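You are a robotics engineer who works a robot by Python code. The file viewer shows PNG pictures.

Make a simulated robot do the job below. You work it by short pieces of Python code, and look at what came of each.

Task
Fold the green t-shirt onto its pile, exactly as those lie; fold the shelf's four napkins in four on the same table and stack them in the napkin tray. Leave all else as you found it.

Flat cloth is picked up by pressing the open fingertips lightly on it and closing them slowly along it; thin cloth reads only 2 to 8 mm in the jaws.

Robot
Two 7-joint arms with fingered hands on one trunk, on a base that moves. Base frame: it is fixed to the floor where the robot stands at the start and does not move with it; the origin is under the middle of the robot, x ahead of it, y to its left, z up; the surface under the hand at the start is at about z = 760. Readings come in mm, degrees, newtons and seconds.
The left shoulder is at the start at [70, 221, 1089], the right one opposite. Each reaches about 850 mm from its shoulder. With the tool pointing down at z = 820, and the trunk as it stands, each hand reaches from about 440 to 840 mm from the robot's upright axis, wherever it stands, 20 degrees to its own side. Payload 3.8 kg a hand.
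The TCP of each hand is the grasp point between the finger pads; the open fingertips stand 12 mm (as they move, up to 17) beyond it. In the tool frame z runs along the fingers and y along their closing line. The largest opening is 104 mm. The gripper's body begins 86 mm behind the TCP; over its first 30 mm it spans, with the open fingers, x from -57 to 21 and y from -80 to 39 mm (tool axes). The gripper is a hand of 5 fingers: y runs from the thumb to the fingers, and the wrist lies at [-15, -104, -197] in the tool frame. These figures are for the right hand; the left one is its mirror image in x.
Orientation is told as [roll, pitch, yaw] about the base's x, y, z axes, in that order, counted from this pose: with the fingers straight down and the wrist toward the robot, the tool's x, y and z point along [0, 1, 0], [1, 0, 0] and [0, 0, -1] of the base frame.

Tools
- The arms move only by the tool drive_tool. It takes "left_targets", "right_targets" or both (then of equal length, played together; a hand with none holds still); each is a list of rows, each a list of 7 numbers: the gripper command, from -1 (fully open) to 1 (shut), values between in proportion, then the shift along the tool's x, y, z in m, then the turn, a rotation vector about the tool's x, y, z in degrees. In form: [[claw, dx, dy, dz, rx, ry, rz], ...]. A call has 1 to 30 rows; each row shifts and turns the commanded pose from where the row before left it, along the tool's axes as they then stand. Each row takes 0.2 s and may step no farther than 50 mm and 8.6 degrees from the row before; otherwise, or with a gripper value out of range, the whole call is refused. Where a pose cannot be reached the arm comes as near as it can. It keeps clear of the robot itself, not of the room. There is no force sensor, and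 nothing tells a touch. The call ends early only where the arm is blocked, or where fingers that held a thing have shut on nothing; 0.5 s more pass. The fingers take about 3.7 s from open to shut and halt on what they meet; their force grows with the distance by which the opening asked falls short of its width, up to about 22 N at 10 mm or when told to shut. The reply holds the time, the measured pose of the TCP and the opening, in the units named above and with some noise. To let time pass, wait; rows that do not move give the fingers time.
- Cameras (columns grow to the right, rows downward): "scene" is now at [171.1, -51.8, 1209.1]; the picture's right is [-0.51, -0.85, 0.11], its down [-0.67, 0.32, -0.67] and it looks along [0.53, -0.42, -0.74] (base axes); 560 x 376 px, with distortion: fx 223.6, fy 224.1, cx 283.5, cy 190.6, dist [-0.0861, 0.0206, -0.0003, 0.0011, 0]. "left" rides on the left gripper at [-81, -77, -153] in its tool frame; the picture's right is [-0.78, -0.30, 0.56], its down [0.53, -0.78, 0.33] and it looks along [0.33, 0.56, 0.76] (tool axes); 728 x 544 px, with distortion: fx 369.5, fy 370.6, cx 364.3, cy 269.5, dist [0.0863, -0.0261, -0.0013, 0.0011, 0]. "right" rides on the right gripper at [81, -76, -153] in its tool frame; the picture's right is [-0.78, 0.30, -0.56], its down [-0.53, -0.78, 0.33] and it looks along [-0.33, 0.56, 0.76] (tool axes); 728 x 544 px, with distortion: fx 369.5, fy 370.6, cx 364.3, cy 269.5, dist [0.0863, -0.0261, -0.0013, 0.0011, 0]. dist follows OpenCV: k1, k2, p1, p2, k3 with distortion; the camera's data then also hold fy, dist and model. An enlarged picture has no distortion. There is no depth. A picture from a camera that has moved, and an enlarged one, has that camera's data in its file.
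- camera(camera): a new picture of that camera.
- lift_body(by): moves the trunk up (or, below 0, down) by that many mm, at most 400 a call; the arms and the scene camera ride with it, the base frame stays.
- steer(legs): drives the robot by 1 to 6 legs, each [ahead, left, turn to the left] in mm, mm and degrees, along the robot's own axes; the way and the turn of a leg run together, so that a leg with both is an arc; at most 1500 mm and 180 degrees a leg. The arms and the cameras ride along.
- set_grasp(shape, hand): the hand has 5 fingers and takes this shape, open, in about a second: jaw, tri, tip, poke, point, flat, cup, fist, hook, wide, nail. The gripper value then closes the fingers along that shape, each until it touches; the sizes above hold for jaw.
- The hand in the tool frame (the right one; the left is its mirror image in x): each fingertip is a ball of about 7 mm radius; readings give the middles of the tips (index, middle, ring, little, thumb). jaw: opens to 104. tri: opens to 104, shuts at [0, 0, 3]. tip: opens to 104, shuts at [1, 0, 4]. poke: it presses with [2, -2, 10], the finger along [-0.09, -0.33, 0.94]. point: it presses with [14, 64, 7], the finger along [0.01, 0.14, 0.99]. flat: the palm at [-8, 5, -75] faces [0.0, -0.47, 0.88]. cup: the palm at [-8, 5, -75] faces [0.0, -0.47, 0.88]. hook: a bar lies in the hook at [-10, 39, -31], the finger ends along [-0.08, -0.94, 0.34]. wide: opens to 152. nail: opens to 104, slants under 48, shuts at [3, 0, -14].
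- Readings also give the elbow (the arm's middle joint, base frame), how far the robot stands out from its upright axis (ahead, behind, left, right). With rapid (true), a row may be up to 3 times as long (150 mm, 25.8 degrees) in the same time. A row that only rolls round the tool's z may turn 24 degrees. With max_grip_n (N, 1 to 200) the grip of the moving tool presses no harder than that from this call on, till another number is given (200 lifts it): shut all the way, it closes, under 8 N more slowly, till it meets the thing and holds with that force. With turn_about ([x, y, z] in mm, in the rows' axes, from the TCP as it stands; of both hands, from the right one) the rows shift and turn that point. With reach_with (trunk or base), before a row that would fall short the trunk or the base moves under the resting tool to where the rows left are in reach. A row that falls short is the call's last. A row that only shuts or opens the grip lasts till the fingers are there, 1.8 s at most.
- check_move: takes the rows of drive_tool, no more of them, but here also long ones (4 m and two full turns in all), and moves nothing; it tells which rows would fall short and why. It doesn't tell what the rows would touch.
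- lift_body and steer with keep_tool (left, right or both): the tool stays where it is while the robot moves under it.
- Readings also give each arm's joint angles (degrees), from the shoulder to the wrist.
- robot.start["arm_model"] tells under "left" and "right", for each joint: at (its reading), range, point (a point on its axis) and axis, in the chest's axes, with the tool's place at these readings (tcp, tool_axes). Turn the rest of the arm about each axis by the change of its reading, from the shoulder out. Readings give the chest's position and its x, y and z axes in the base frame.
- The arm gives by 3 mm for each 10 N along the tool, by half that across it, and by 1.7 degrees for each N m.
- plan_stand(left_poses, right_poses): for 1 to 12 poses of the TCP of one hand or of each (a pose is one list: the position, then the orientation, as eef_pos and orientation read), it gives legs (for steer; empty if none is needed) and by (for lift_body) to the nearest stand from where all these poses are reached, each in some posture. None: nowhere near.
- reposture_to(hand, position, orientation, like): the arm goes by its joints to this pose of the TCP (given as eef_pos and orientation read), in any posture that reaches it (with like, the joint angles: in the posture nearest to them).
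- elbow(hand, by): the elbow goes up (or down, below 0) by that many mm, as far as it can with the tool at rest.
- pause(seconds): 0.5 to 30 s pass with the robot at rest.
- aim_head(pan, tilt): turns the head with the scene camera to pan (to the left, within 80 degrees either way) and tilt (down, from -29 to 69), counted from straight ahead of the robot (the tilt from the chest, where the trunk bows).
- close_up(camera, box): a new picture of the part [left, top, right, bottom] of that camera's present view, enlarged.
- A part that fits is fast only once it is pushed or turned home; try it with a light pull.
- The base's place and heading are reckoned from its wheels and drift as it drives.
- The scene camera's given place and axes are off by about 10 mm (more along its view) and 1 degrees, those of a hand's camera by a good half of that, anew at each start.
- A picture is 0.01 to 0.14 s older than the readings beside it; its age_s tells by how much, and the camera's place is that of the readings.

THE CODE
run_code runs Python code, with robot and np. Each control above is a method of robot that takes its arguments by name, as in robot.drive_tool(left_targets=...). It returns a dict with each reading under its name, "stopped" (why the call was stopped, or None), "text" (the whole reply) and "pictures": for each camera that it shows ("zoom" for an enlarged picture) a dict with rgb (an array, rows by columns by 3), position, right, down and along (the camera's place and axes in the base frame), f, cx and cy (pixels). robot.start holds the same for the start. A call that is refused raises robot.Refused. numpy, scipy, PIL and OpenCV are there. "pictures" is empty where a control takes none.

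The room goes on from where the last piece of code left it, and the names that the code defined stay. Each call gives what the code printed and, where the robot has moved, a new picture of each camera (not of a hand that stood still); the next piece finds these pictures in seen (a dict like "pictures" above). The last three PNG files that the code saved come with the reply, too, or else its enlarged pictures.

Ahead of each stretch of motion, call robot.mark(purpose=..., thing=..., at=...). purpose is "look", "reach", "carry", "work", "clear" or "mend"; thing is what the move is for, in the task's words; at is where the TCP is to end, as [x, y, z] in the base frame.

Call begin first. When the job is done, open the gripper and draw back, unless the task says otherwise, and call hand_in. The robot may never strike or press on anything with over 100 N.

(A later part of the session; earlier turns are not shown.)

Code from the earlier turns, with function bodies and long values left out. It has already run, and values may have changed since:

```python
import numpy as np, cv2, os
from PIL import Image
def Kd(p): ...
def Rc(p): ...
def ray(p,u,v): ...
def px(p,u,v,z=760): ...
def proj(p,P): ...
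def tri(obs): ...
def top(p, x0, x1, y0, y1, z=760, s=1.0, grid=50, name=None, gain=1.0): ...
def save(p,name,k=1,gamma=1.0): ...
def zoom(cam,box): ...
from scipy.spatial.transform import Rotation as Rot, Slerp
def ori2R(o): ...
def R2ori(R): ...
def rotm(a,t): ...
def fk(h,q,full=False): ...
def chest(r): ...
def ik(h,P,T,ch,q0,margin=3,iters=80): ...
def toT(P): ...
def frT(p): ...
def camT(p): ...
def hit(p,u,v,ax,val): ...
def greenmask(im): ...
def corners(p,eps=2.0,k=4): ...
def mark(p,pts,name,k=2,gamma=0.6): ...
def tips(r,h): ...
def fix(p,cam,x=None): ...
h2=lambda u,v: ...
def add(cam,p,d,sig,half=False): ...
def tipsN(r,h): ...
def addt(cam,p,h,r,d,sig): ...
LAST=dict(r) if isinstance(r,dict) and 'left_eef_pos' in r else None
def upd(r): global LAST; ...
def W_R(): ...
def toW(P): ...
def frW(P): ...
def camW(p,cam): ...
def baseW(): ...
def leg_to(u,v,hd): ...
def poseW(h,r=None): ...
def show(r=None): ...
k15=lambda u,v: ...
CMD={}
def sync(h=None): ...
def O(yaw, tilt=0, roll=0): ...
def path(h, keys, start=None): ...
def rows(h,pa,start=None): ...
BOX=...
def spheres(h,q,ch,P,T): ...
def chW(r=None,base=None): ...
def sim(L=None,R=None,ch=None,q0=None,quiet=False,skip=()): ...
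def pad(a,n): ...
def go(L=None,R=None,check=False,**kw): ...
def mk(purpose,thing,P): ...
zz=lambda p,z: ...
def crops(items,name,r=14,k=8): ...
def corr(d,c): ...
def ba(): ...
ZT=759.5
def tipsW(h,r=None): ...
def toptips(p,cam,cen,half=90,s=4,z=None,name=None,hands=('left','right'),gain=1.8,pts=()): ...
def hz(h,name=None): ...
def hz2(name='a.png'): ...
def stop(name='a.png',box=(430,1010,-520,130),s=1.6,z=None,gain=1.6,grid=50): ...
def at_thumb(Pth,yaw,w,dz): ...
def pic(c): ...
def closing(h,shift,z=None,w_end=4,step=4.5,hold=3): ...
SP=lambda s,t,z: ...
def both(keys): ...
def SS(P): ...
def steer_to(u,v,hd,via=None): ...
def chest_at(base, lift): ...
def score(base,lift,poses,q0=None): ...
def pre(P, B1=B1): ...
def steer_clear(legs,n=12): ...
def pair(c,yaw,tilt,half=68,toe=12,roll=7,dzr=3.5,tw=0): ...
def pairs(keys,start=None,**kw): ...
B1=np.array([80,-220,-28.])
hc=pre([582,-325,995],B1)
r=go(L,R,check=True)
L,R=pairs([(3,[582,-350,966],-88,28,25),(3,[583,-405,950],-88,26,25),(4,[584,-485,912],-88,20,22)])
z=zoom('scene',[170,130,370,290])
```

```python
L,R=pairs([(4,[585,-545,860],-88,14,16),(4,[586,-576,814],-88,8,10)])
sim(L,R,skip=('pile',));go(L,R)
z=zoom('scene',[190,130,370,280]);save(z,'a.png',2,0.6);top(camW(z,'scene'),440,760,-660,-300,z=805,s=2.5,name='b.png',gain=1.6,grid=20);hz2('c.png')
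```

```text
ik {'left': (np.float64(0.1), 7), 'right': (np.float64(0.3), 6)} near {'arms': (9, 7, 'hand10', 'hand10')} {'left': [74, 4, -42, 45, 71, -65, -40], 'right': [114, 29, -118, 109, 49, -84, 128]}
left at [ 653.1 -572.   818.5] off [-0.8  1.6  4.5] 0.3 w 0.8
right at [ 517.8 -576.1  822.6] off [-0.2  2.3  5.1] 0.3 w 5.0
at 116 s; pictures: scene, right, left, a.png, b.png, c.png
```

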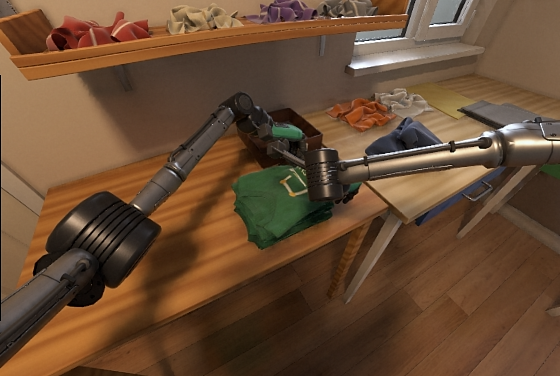

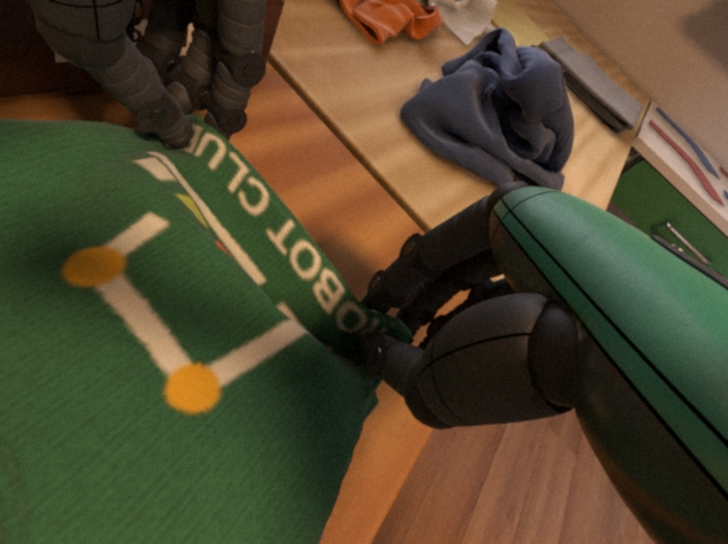

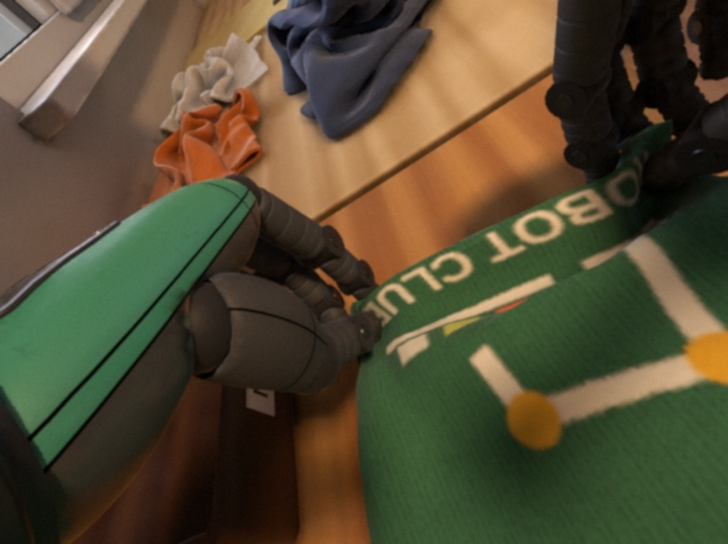

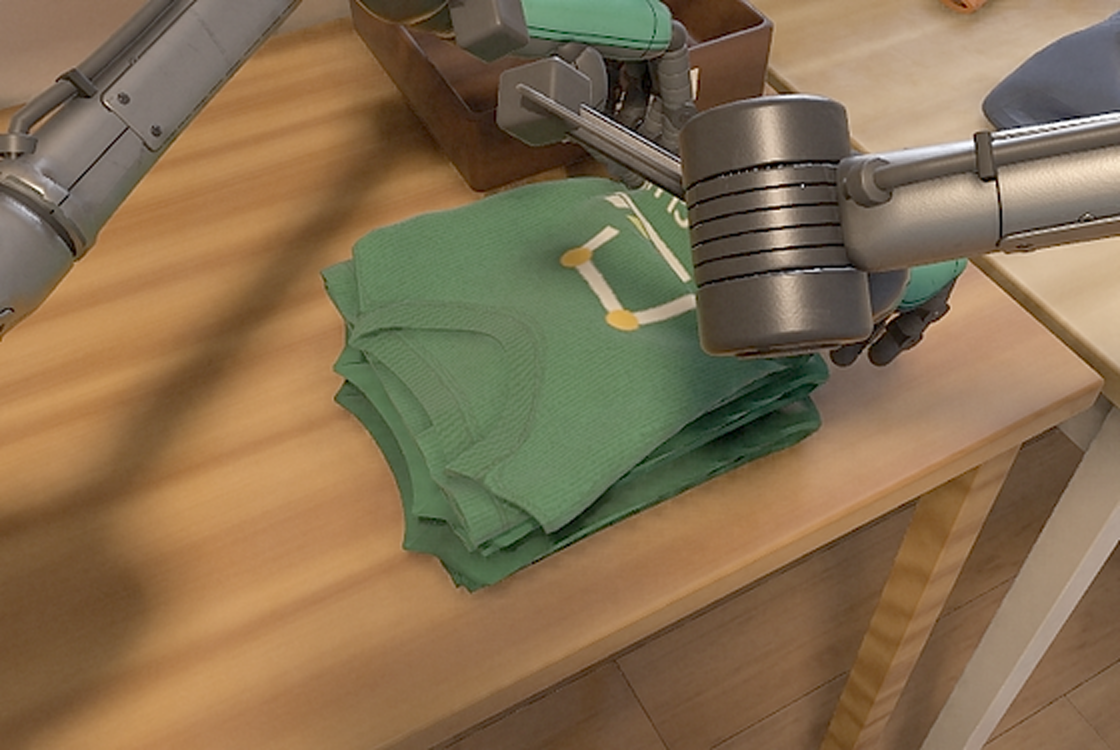

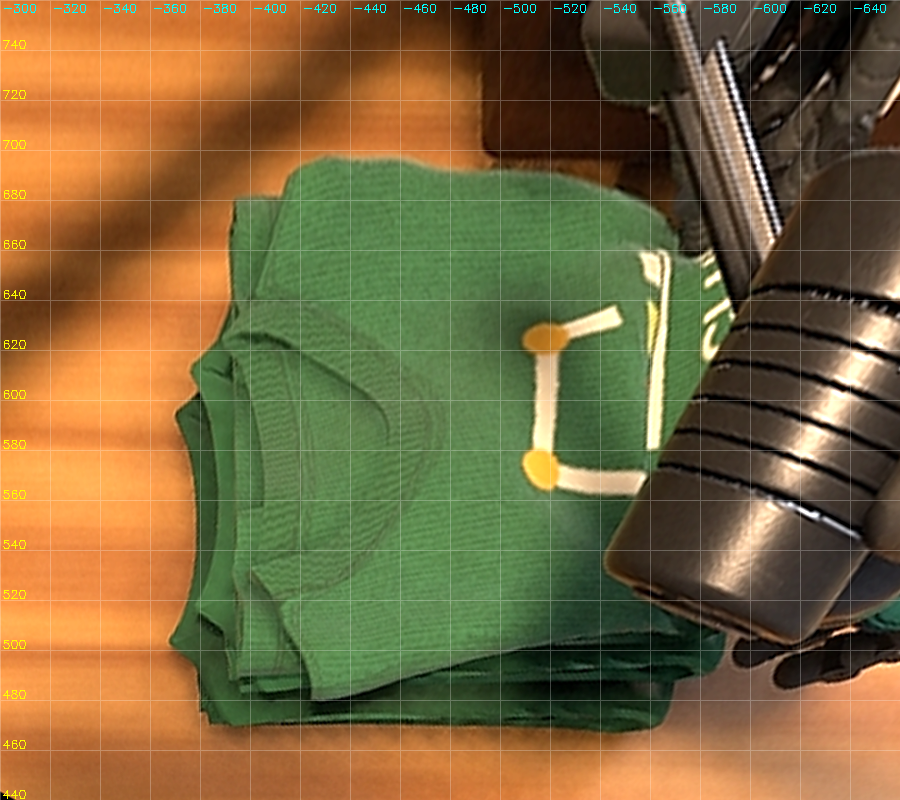

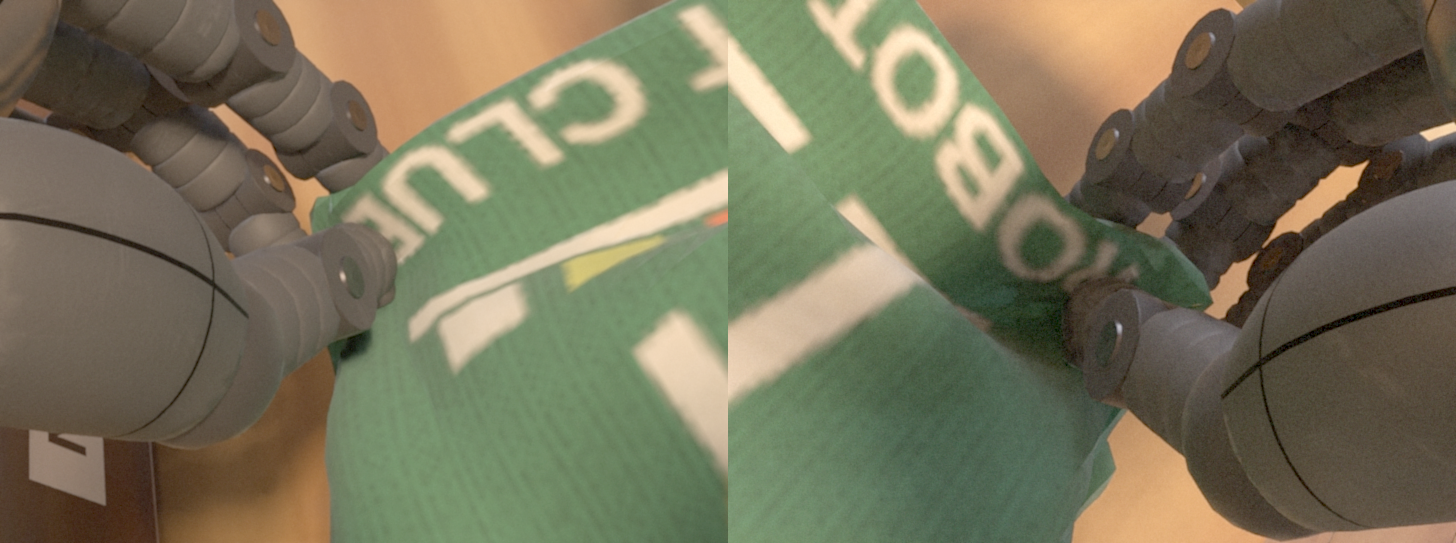

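```python
def openaway(h,w,dz=0,n=6,keep='thumb',f=1.0):
    P,T,w0=CMD[h];d=T[:,1].copy();d[2]=0;d/=np.linalg.norm(d)
    s=(w/2+6.5 if keep=='thumb' else -(w/2-2.5))*f
    return path(h,[(n,P+d*s+[0,0,dz],None,w)])
L=openaway('left',30,7,f=0.8);R=openaway('right',30,7,f=0.8)
L+=path('left',[(4,L[-1][0]+[-5,8,60],None,None),(7,[610,-330,900],O(-50,10),50)],start=L[-1])
R+=path('right',[(4,R[-1][0]+[0,0,60],None,None),(7,[520,-700,915],O(-35,10),50)],start=R[-1])
sim(L,R,skip=('pile',));mk('clear','green t-shirt',[610,-330,900]);go(L,R)
z=zoom('scene',[210,140,360,270]);save(z,'a.png',2,0.6);top(camW(z,'scene'),440,760,-660,-300,z=815,s=2.5,name='b.png',gain=1.6,grid=20)
```

```text
ik {'left': (np.float64(0.2), 9), 'right': (np.float64(0.3), 8)} near {('left', 'shelf'): (22, 9, 'wrist'), 'arms': (-17, 11, 'hand10', 'hand10')} {'left': [45, 54, -30, 128, 47, -74, 30], 'right': [126, 53, -118, 108, 55, -57, 76]}
Traceback (most recent call last):
  File "code61", line 9, in <module>
    sim(L,R,skip=('pile',));mk('clear','green t-shirt',[610,-330,900]);go(L,R)
                                                                       ~~^^^^^
  File "code15", line 78, in go
    if not kw.get('rapid'): assert ms<=0.05 and mr<=8.6,(h,ms,mr,np.linalg.norm(a[:,1:4],axis=1).argmax(),np.linalg.norm(a[:,4:],axis=1).argmax())
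                                   ^^^^^^^^^^^^^^^^^^^^
AssertionError: ('left', np.float64(0.05663661239802517), np.float64(5.95643931668641), np.int64(16), np.int64(14))
at 116 s; pictures: none, as the robot has not moved
```

```python
def fit(L,R,ms=48,mr=8.3):
    n=max(len(L or []),len(R or []));pas={h:pad(p,n) for h,p in (('left',L),('right',R)) if p};out={h:[] for h in pas};prev={h:CMD[h] for h in pas}
    for i in range(n):
        k=1
        for h in pas:
            a,b=prev[h],pas[h][i]
            k=max(k,int(np.ceil(np.linalg.norm(b[0]-a[0])/ms)),int(np.ceil(np.degrees(Rot.from_matrix(a[1].T@b[1]).magnitude())/mr)))
        for h in pas:
            a,b=prev[h],pas[h][i];rv=Rot.from_matrix(a[1].T@b[1]).as_rotvec()
            for j in range(1,k+1): out[h].append([a[0]+(b[0]-a[0])*j/k,a[1]@Rot.from_rotvec(rv*j/k).as_matrix(),a[2]+(b[2]-a[2])*j/k])
            prev[h]=b
    return out.get('left'),out.get('right')
_go=go
def go(L=None,R=None,**kw):
    if not kw.get('rapid'): L,R=fit(L,R)
    return _go(L,R,**kw)
L=openaway('left',30,7,f=0.8);R=openaway('right',30,7,f=0.8)
L+=path('left',[(4,L[-1][0]+[0,0,50],O(-84,14,-5),None),(9,[640,-300,900],O(-45,15),50)],start=L[-1])
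R+=path('right',[(4,R[-1][0]+[-14,-10,50],O(-58,8,7),None),(9,[470,-730,900],O(-35,10),50)],start=R[-1])
sim(L,R,skip=('pile',));mk('clear','green t-shirt',[640,-300,900]);go(L,R)
z=zoom('scene',[210,140,360,270]);save(z,'a.png',2,0.6);top(camW(z,'scene'),440,760,-660,-300,z=815,s=2.5,name='b.png',gain=1.6,grid=20)
```

```text
ik {'left': (np.float64(0.2), 5), 'right': (np.float64(0.3), 10)} near {'arms': (3, 5, 'hand10', 'hand10')} {'left': [36, 59, -22, 129, 44, -66, 32], 'right': [129, 64, -123, 114, 52, -54, 73]}
left at [ 639.6 -299.6  900.8] off [-0.4  0.4  0.8] 0.2 w 48.2
right at [ 469.9 -730.1  900.2] off [-0.1 -0.1  0.2] 0.2 w 49.2
at 121 s; pictures: scene, right, left, a.png, b.png
```

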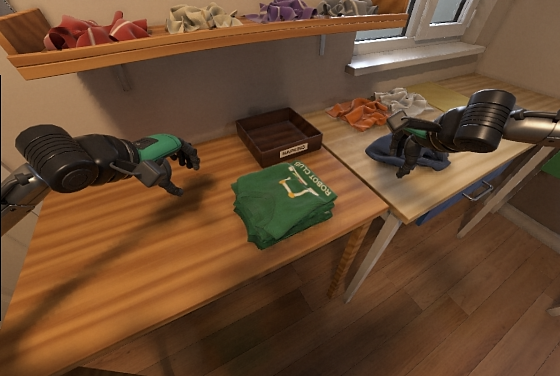

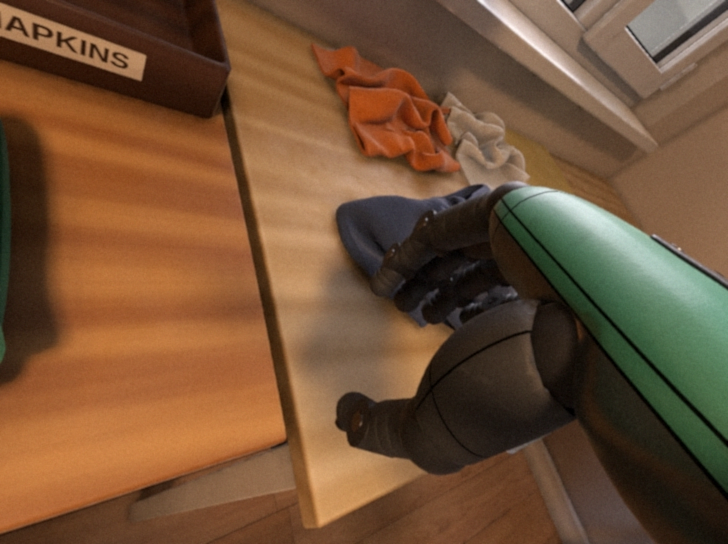

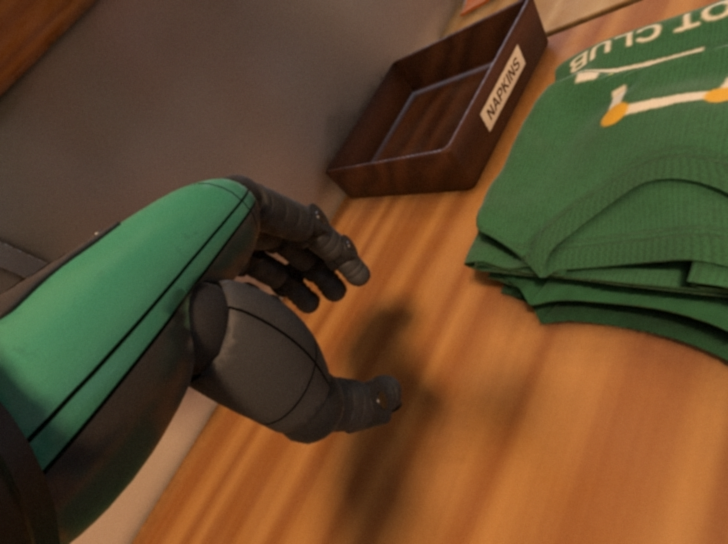

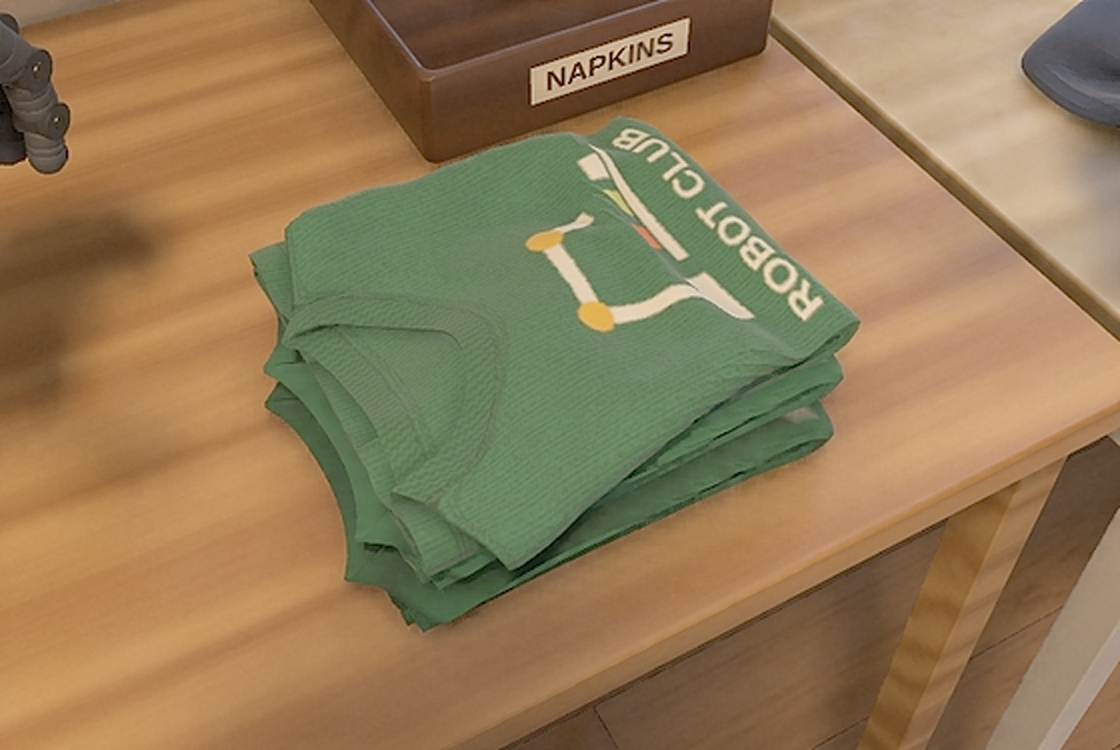

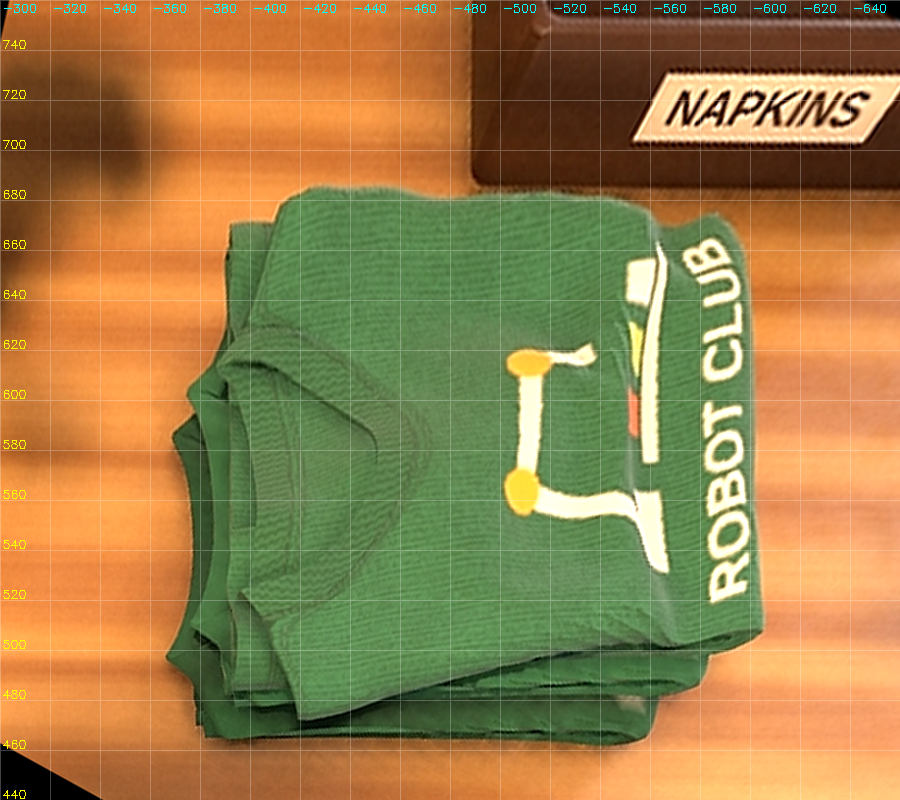

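```python
cs=camW(z,'scene');zl_=zoom('left',[440,0,728,380]);save(zl_,'a.png',1.6,0.6);cl=camW(pic('left'),'left')
for nm,a,b in (('dotfar',(543,241),(615,115)),('dotnear',(596,317),(718,95)),('neck far',(281,343),(541,277)),('hem far',(251,256),(468,263)),('sh far',(287,229),(478,217)),('B',(622,135),(576,63)),('pile neck',(265,369),(535,308)),('pile neck2',(265,404),(543,322))):
    print(nm,tri([(cs,*h2(*a)),(cl,*b)]))
```

```text
dotfar (array([ 599.4, -502.5,  830.2]), [1.1, 1.1])
dotnear (array([ 551.4, -500.8,  830.1]), [0.0, 0.0])
neck far (array([ 609.7, -384.8,  817.9]), [1.3, 1.3])
hem far (array([ 666.8, -391.9,  814.4]), [1.9, 1.9])
sh far (array([ 645.8, -406. ,  847.1]), [1.9, 1.9])
B (array([ 642.2, -568.1,  831.9]), [1.4, 1.4])
pile neck (array([ 619.8, -376.5,  792.9]), [3.2, 3.2])
pile neck2 (array([ 619. , -373.7,  774.4]), [1.3, 1.3])
at 121 s; pictures: a.png
```

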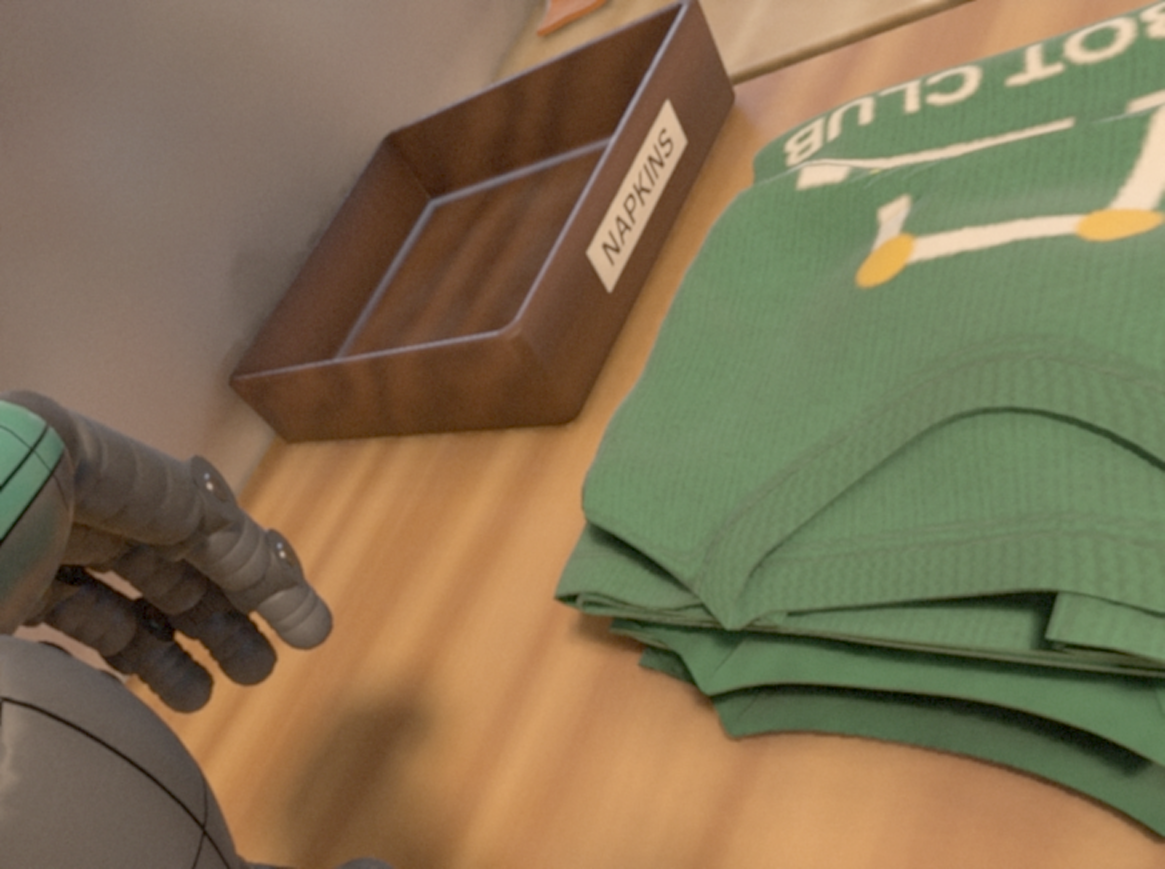

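```python
def rob(p,base=None):
    b=baseW() if base is None else base;return Rot.from_euler('z',b[2],degrees=True).apply(np.array(p,float))+[b[0],b[1],0]
sync();CMD['left'][2]=50;CMD['right'][2]=50
hd=baseW()[2]
L=path('left',[(7,rob([470,270,915]),O(hd-10,0),40)]);R=path('right',[(7,rob([455,-200,915]),O(hd+25,0),40)])
sim(L,R);mk('clear','green t-shirt',L[-1][0]);go(L,R)
p=pic('right');save(p,'a.png',1.5,0.6);cr=camW(p,'right');top(cr,440,760,-660,-300,z=825,s=2.5,name='b.png',gain=1.6,grid=20);top(cs,440,760,-660,-300,z=825,s=2.5,name='c.png',gain=1.6,grid=20)
```

```text
ik {'left': (np.float64(0.0), 6), 'right': (np.float64(0.0), 6)} near {} {'left': [28, 73, -6, 131, 64, -77, 33], 'right': [139, 78, -124, 134, 77, -55, 35]}
left at [ 621.7 -208.1  915.4] off [0.1 0.3 0.4] 0.2 w 39.2
right at [ 380.7 -612.1  915. ] off [-0.6  0.5  0. ] 0.5 w 40.8
at 123 s; pictures: scene, right, left, a.png, b.png, c.png
```

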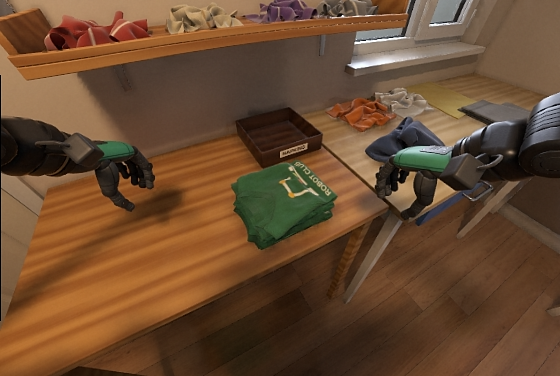

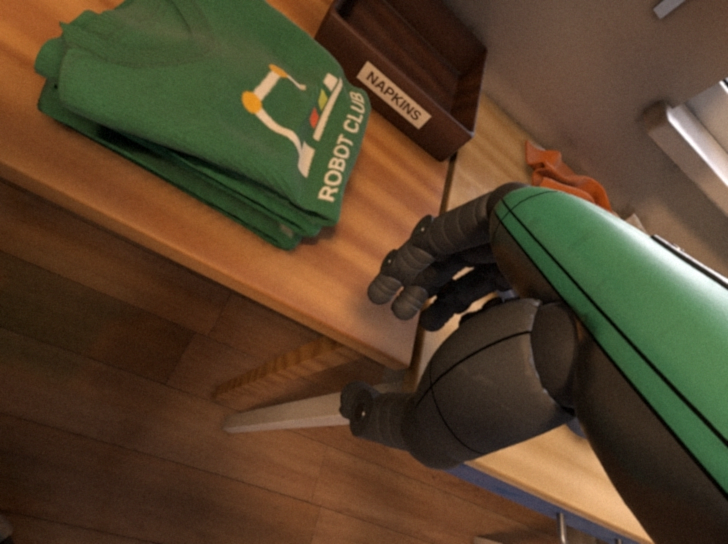

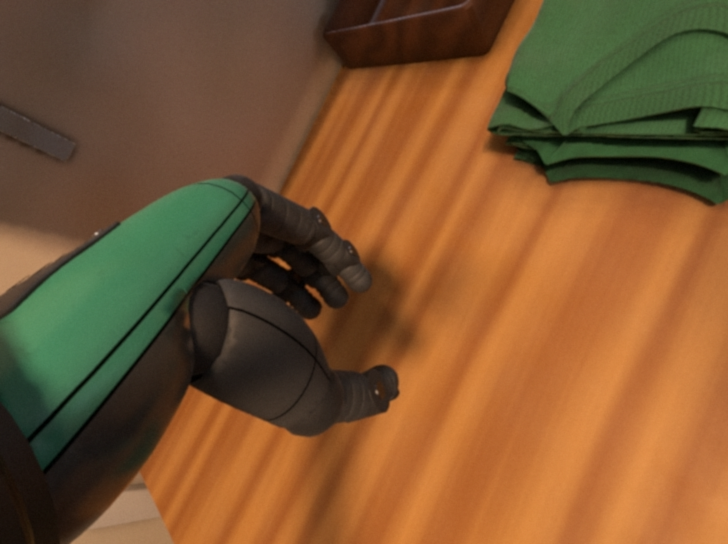

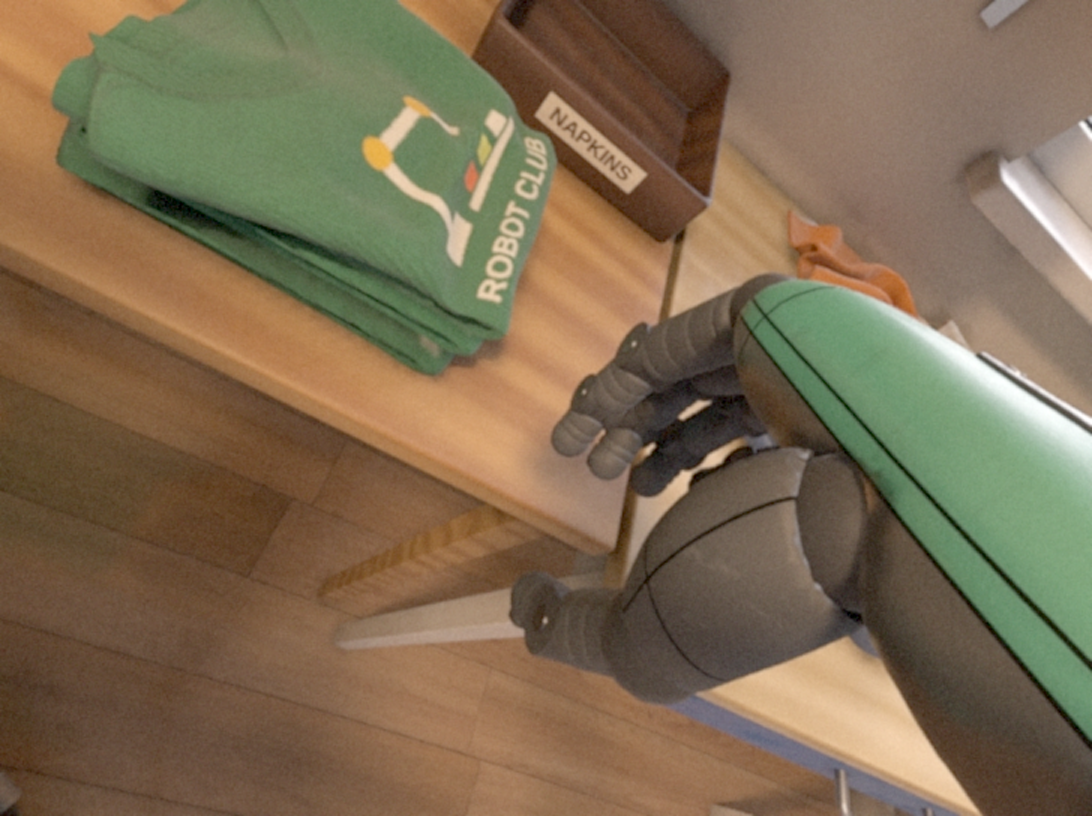

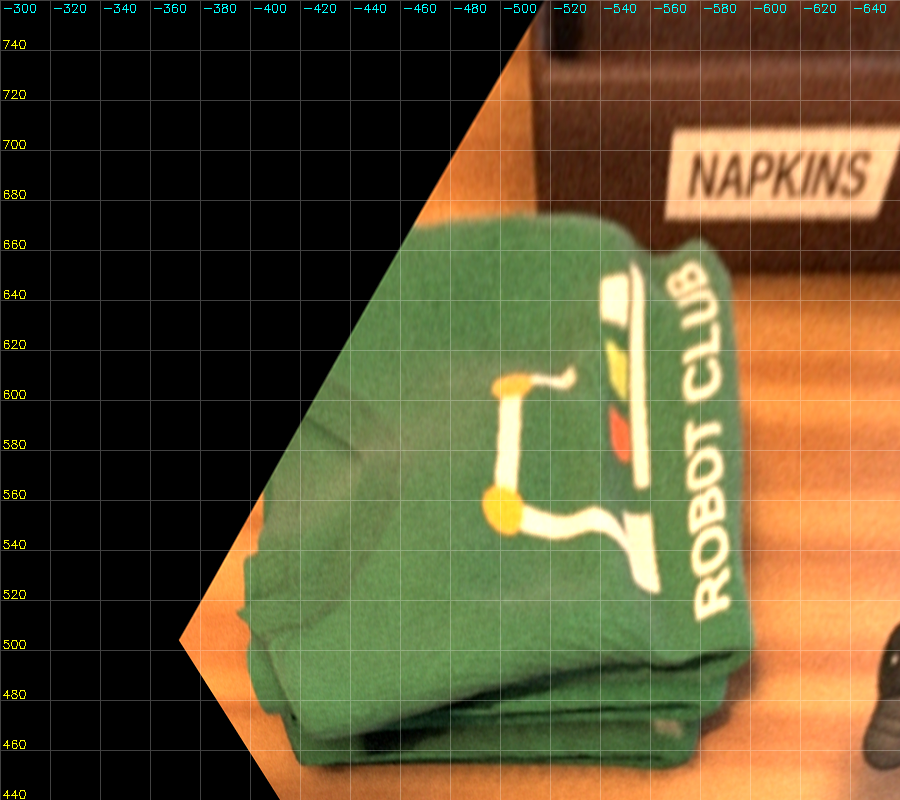

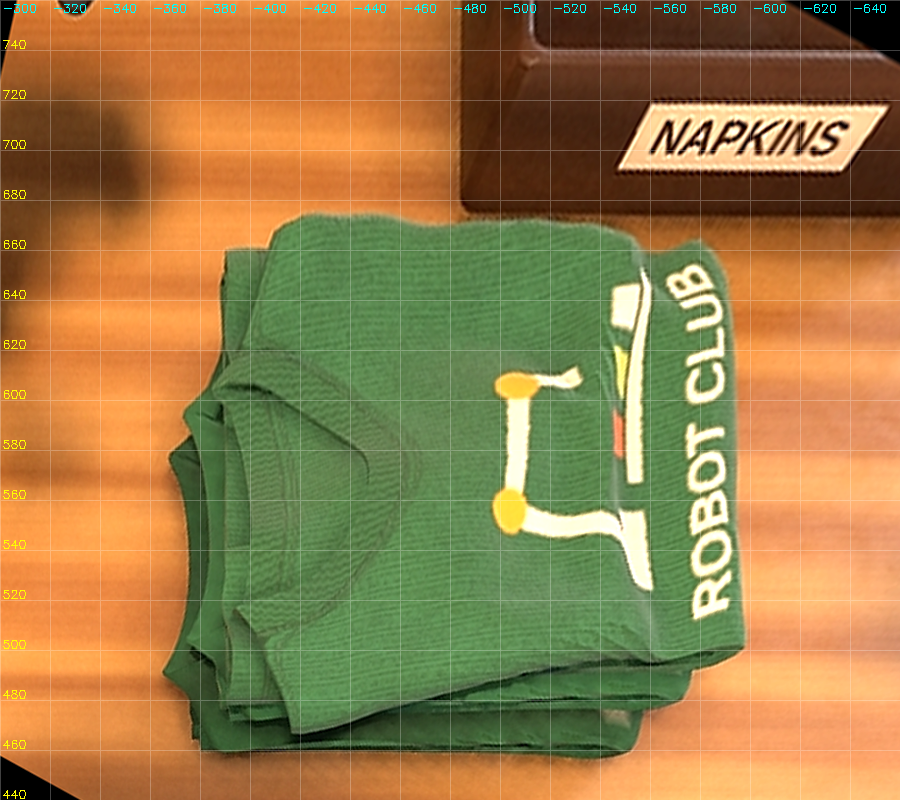

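```python
R=path('right',[(6,[425,-450,860],O(-8,-3),4),(3,[436,-425,827],O(-10,-4),4),(6,[478,-428,826],None,4),(1,None,None,None),(3,[445,-428,835],None,None),(4,[410,-480,905],O(-5,0),None)])
sim(None,R);mk('mend','green t-shirt',[478,-428,826]);go(None,R)
z=zoom('scene',[210,140,360,270]);save(z,'a.png',2,0.6);cs=camW(z,'scene');cr=camW(pic('right'),'right')
Image.fromarray(np.hstack([top(c,440,720,-640,-340,z=825,s=2.4,gain=1.6,grid=20) for c in (cs,cr)])).save('b.png')
```

```text
ik {'left': (0, 0), 'right': (np.float64(0.2), 8)} near {} {'left': [28, 73, -7, 131, 64, -77, 33], 'right': [132, 52, -116, 139, 65, -59, 72]}
right at [ 409.6 -478.9  904.9] off [-0.4  1.1 -0.1] 0.5 w 4.8
at 128 s; pictures: scene, right, a.png, b.png
```

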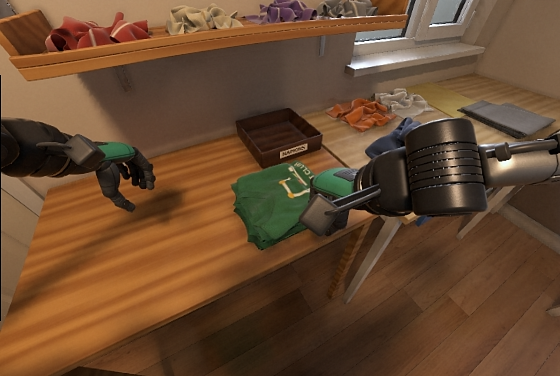

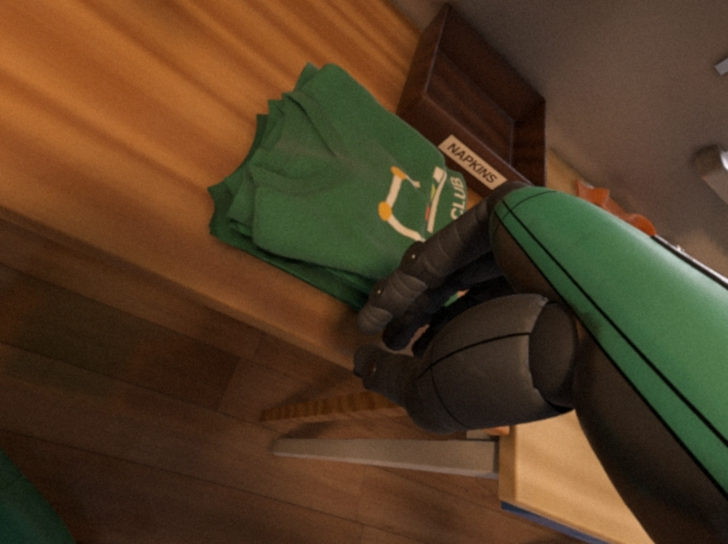

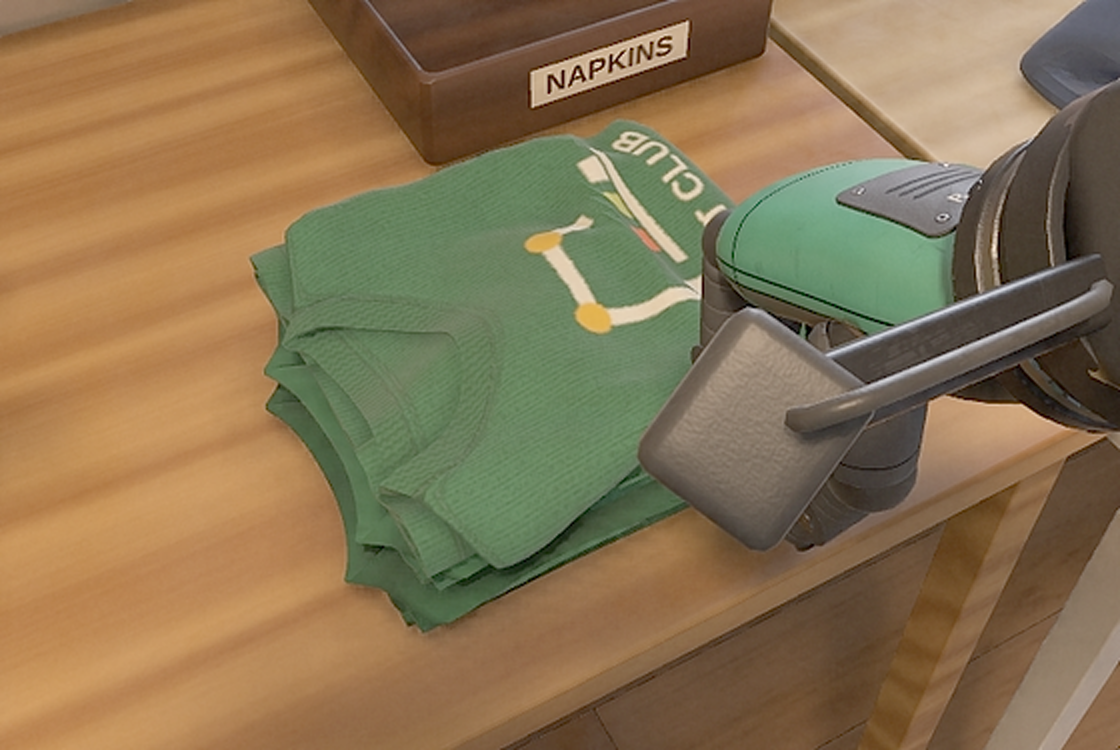

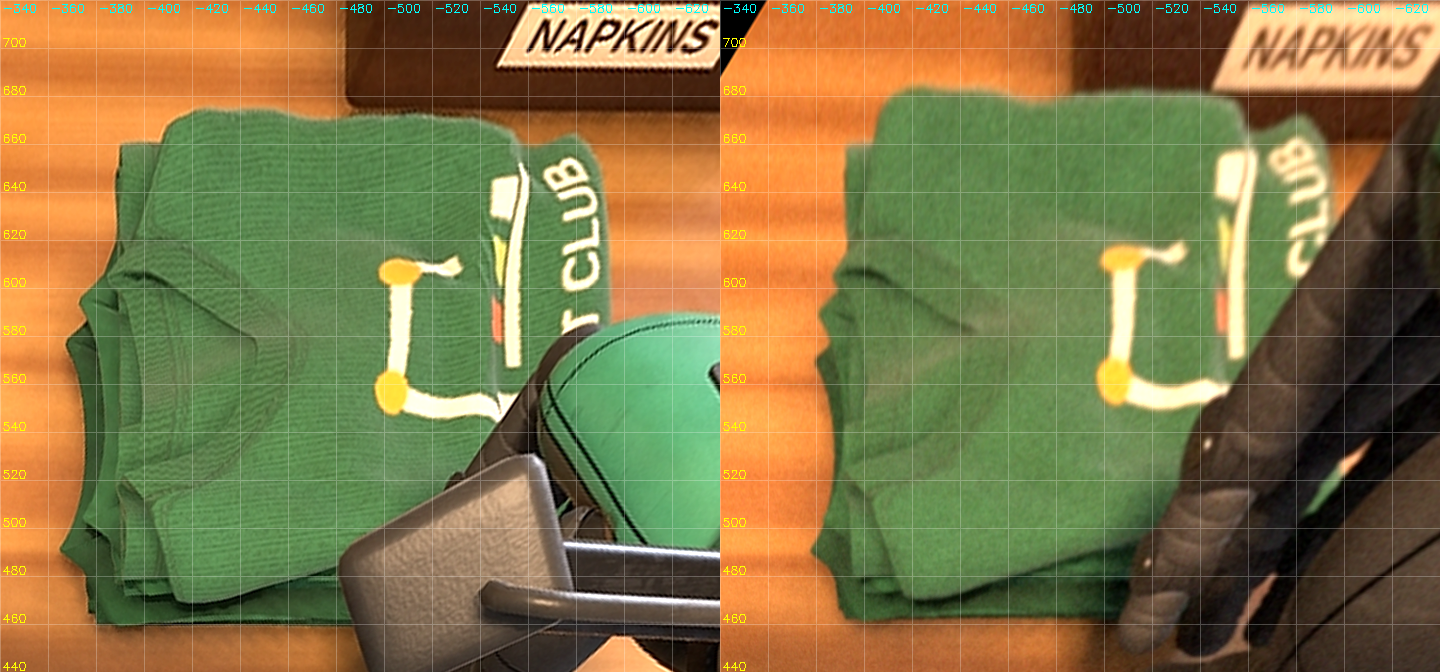

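```python
BOX['pile']=([465,-602,754],[682,-372,835])
steer_clear([[130,-150,0]])
mk('reach','red napkin',[850,-230,1150])
steer_to(130,-150,0);upd(robot.lift_body(by=210));upd(robot.aim_head(pan=-15,tilt=30));sync();show()
```

```text
{}
base [ 1.278e+02 -1.518e+02 -1.000e-01] {'left': [1.9, 2.9, 0.3], 'right': [3.2, 3.4, -0.2]}
left [ 600.5  120.6 1124.8] [ 0.1  0.1 -9.9] w 39.2 q [31, 62, -20, 120, 57, -80, 27]
right [ 546.8 -219.1 1114.3] [-0.2  0.  24. ] w 4.8 q [78, 51, -77, 128, 56, -74, 54]
base [ 127.8 -151.8   -0.2] chest [ 106. -151. 1314.] pitch 0.9 travel [-384.0, 72.0] t 134.3
at 134 s; pictures: scene, right, left
```

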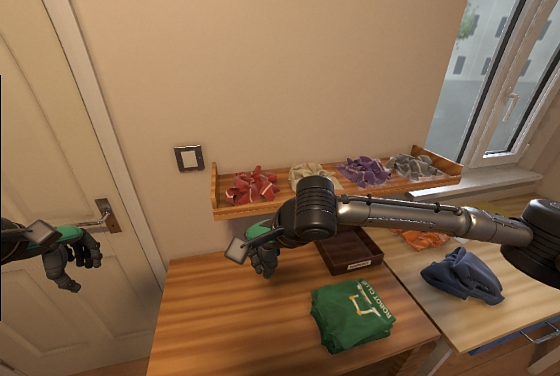

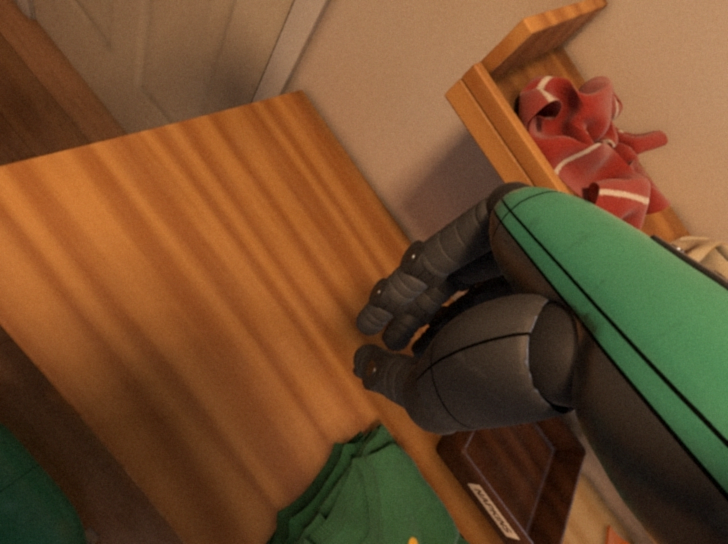

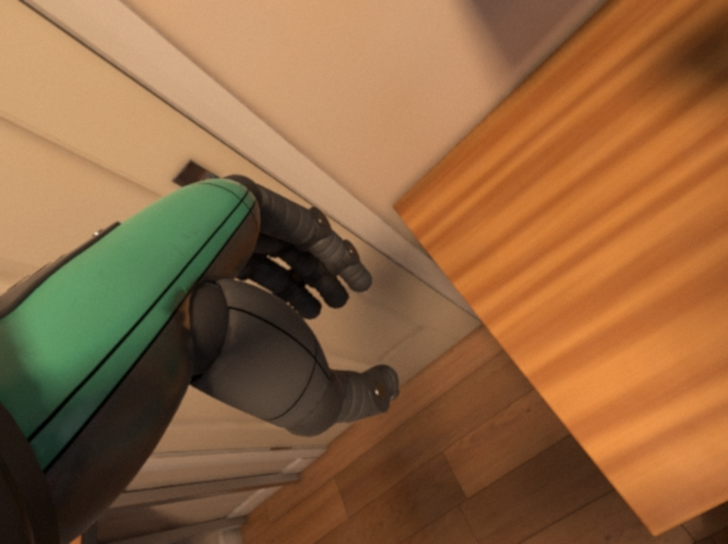

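```python
za=zoom('scene',[210,152,300,212]);save(za,'a.png',2.2,0.65)
zb_=zoom('right',[490,50,700,240]);save(zb_,'b.png',1.7,0.65)
zc=zoom('scene',[330,140,450,205]);save(zc,'c.png',2.2,0.65)
sc=camW(pic('scene'),'scene');rc=camW(pic('right'),'right');lc=camW(pic('left'),'left')
print('tBL',px(sc,171,260,ZT),px(rc,301,90,ZT),px(lc,393,206,ZT),'tFL',px(lc,656,535,ZT))
```

```text
tBL [984.47412142 105.80623989 759.5       ] [996.04538841 114.58824174 759.5       ] [982.82271522 106.71803505 759.5       ] tFL [449.0746174  109.67842988 759.5       ]
at 134 s; pictures: a.png, b.png, c.png
```

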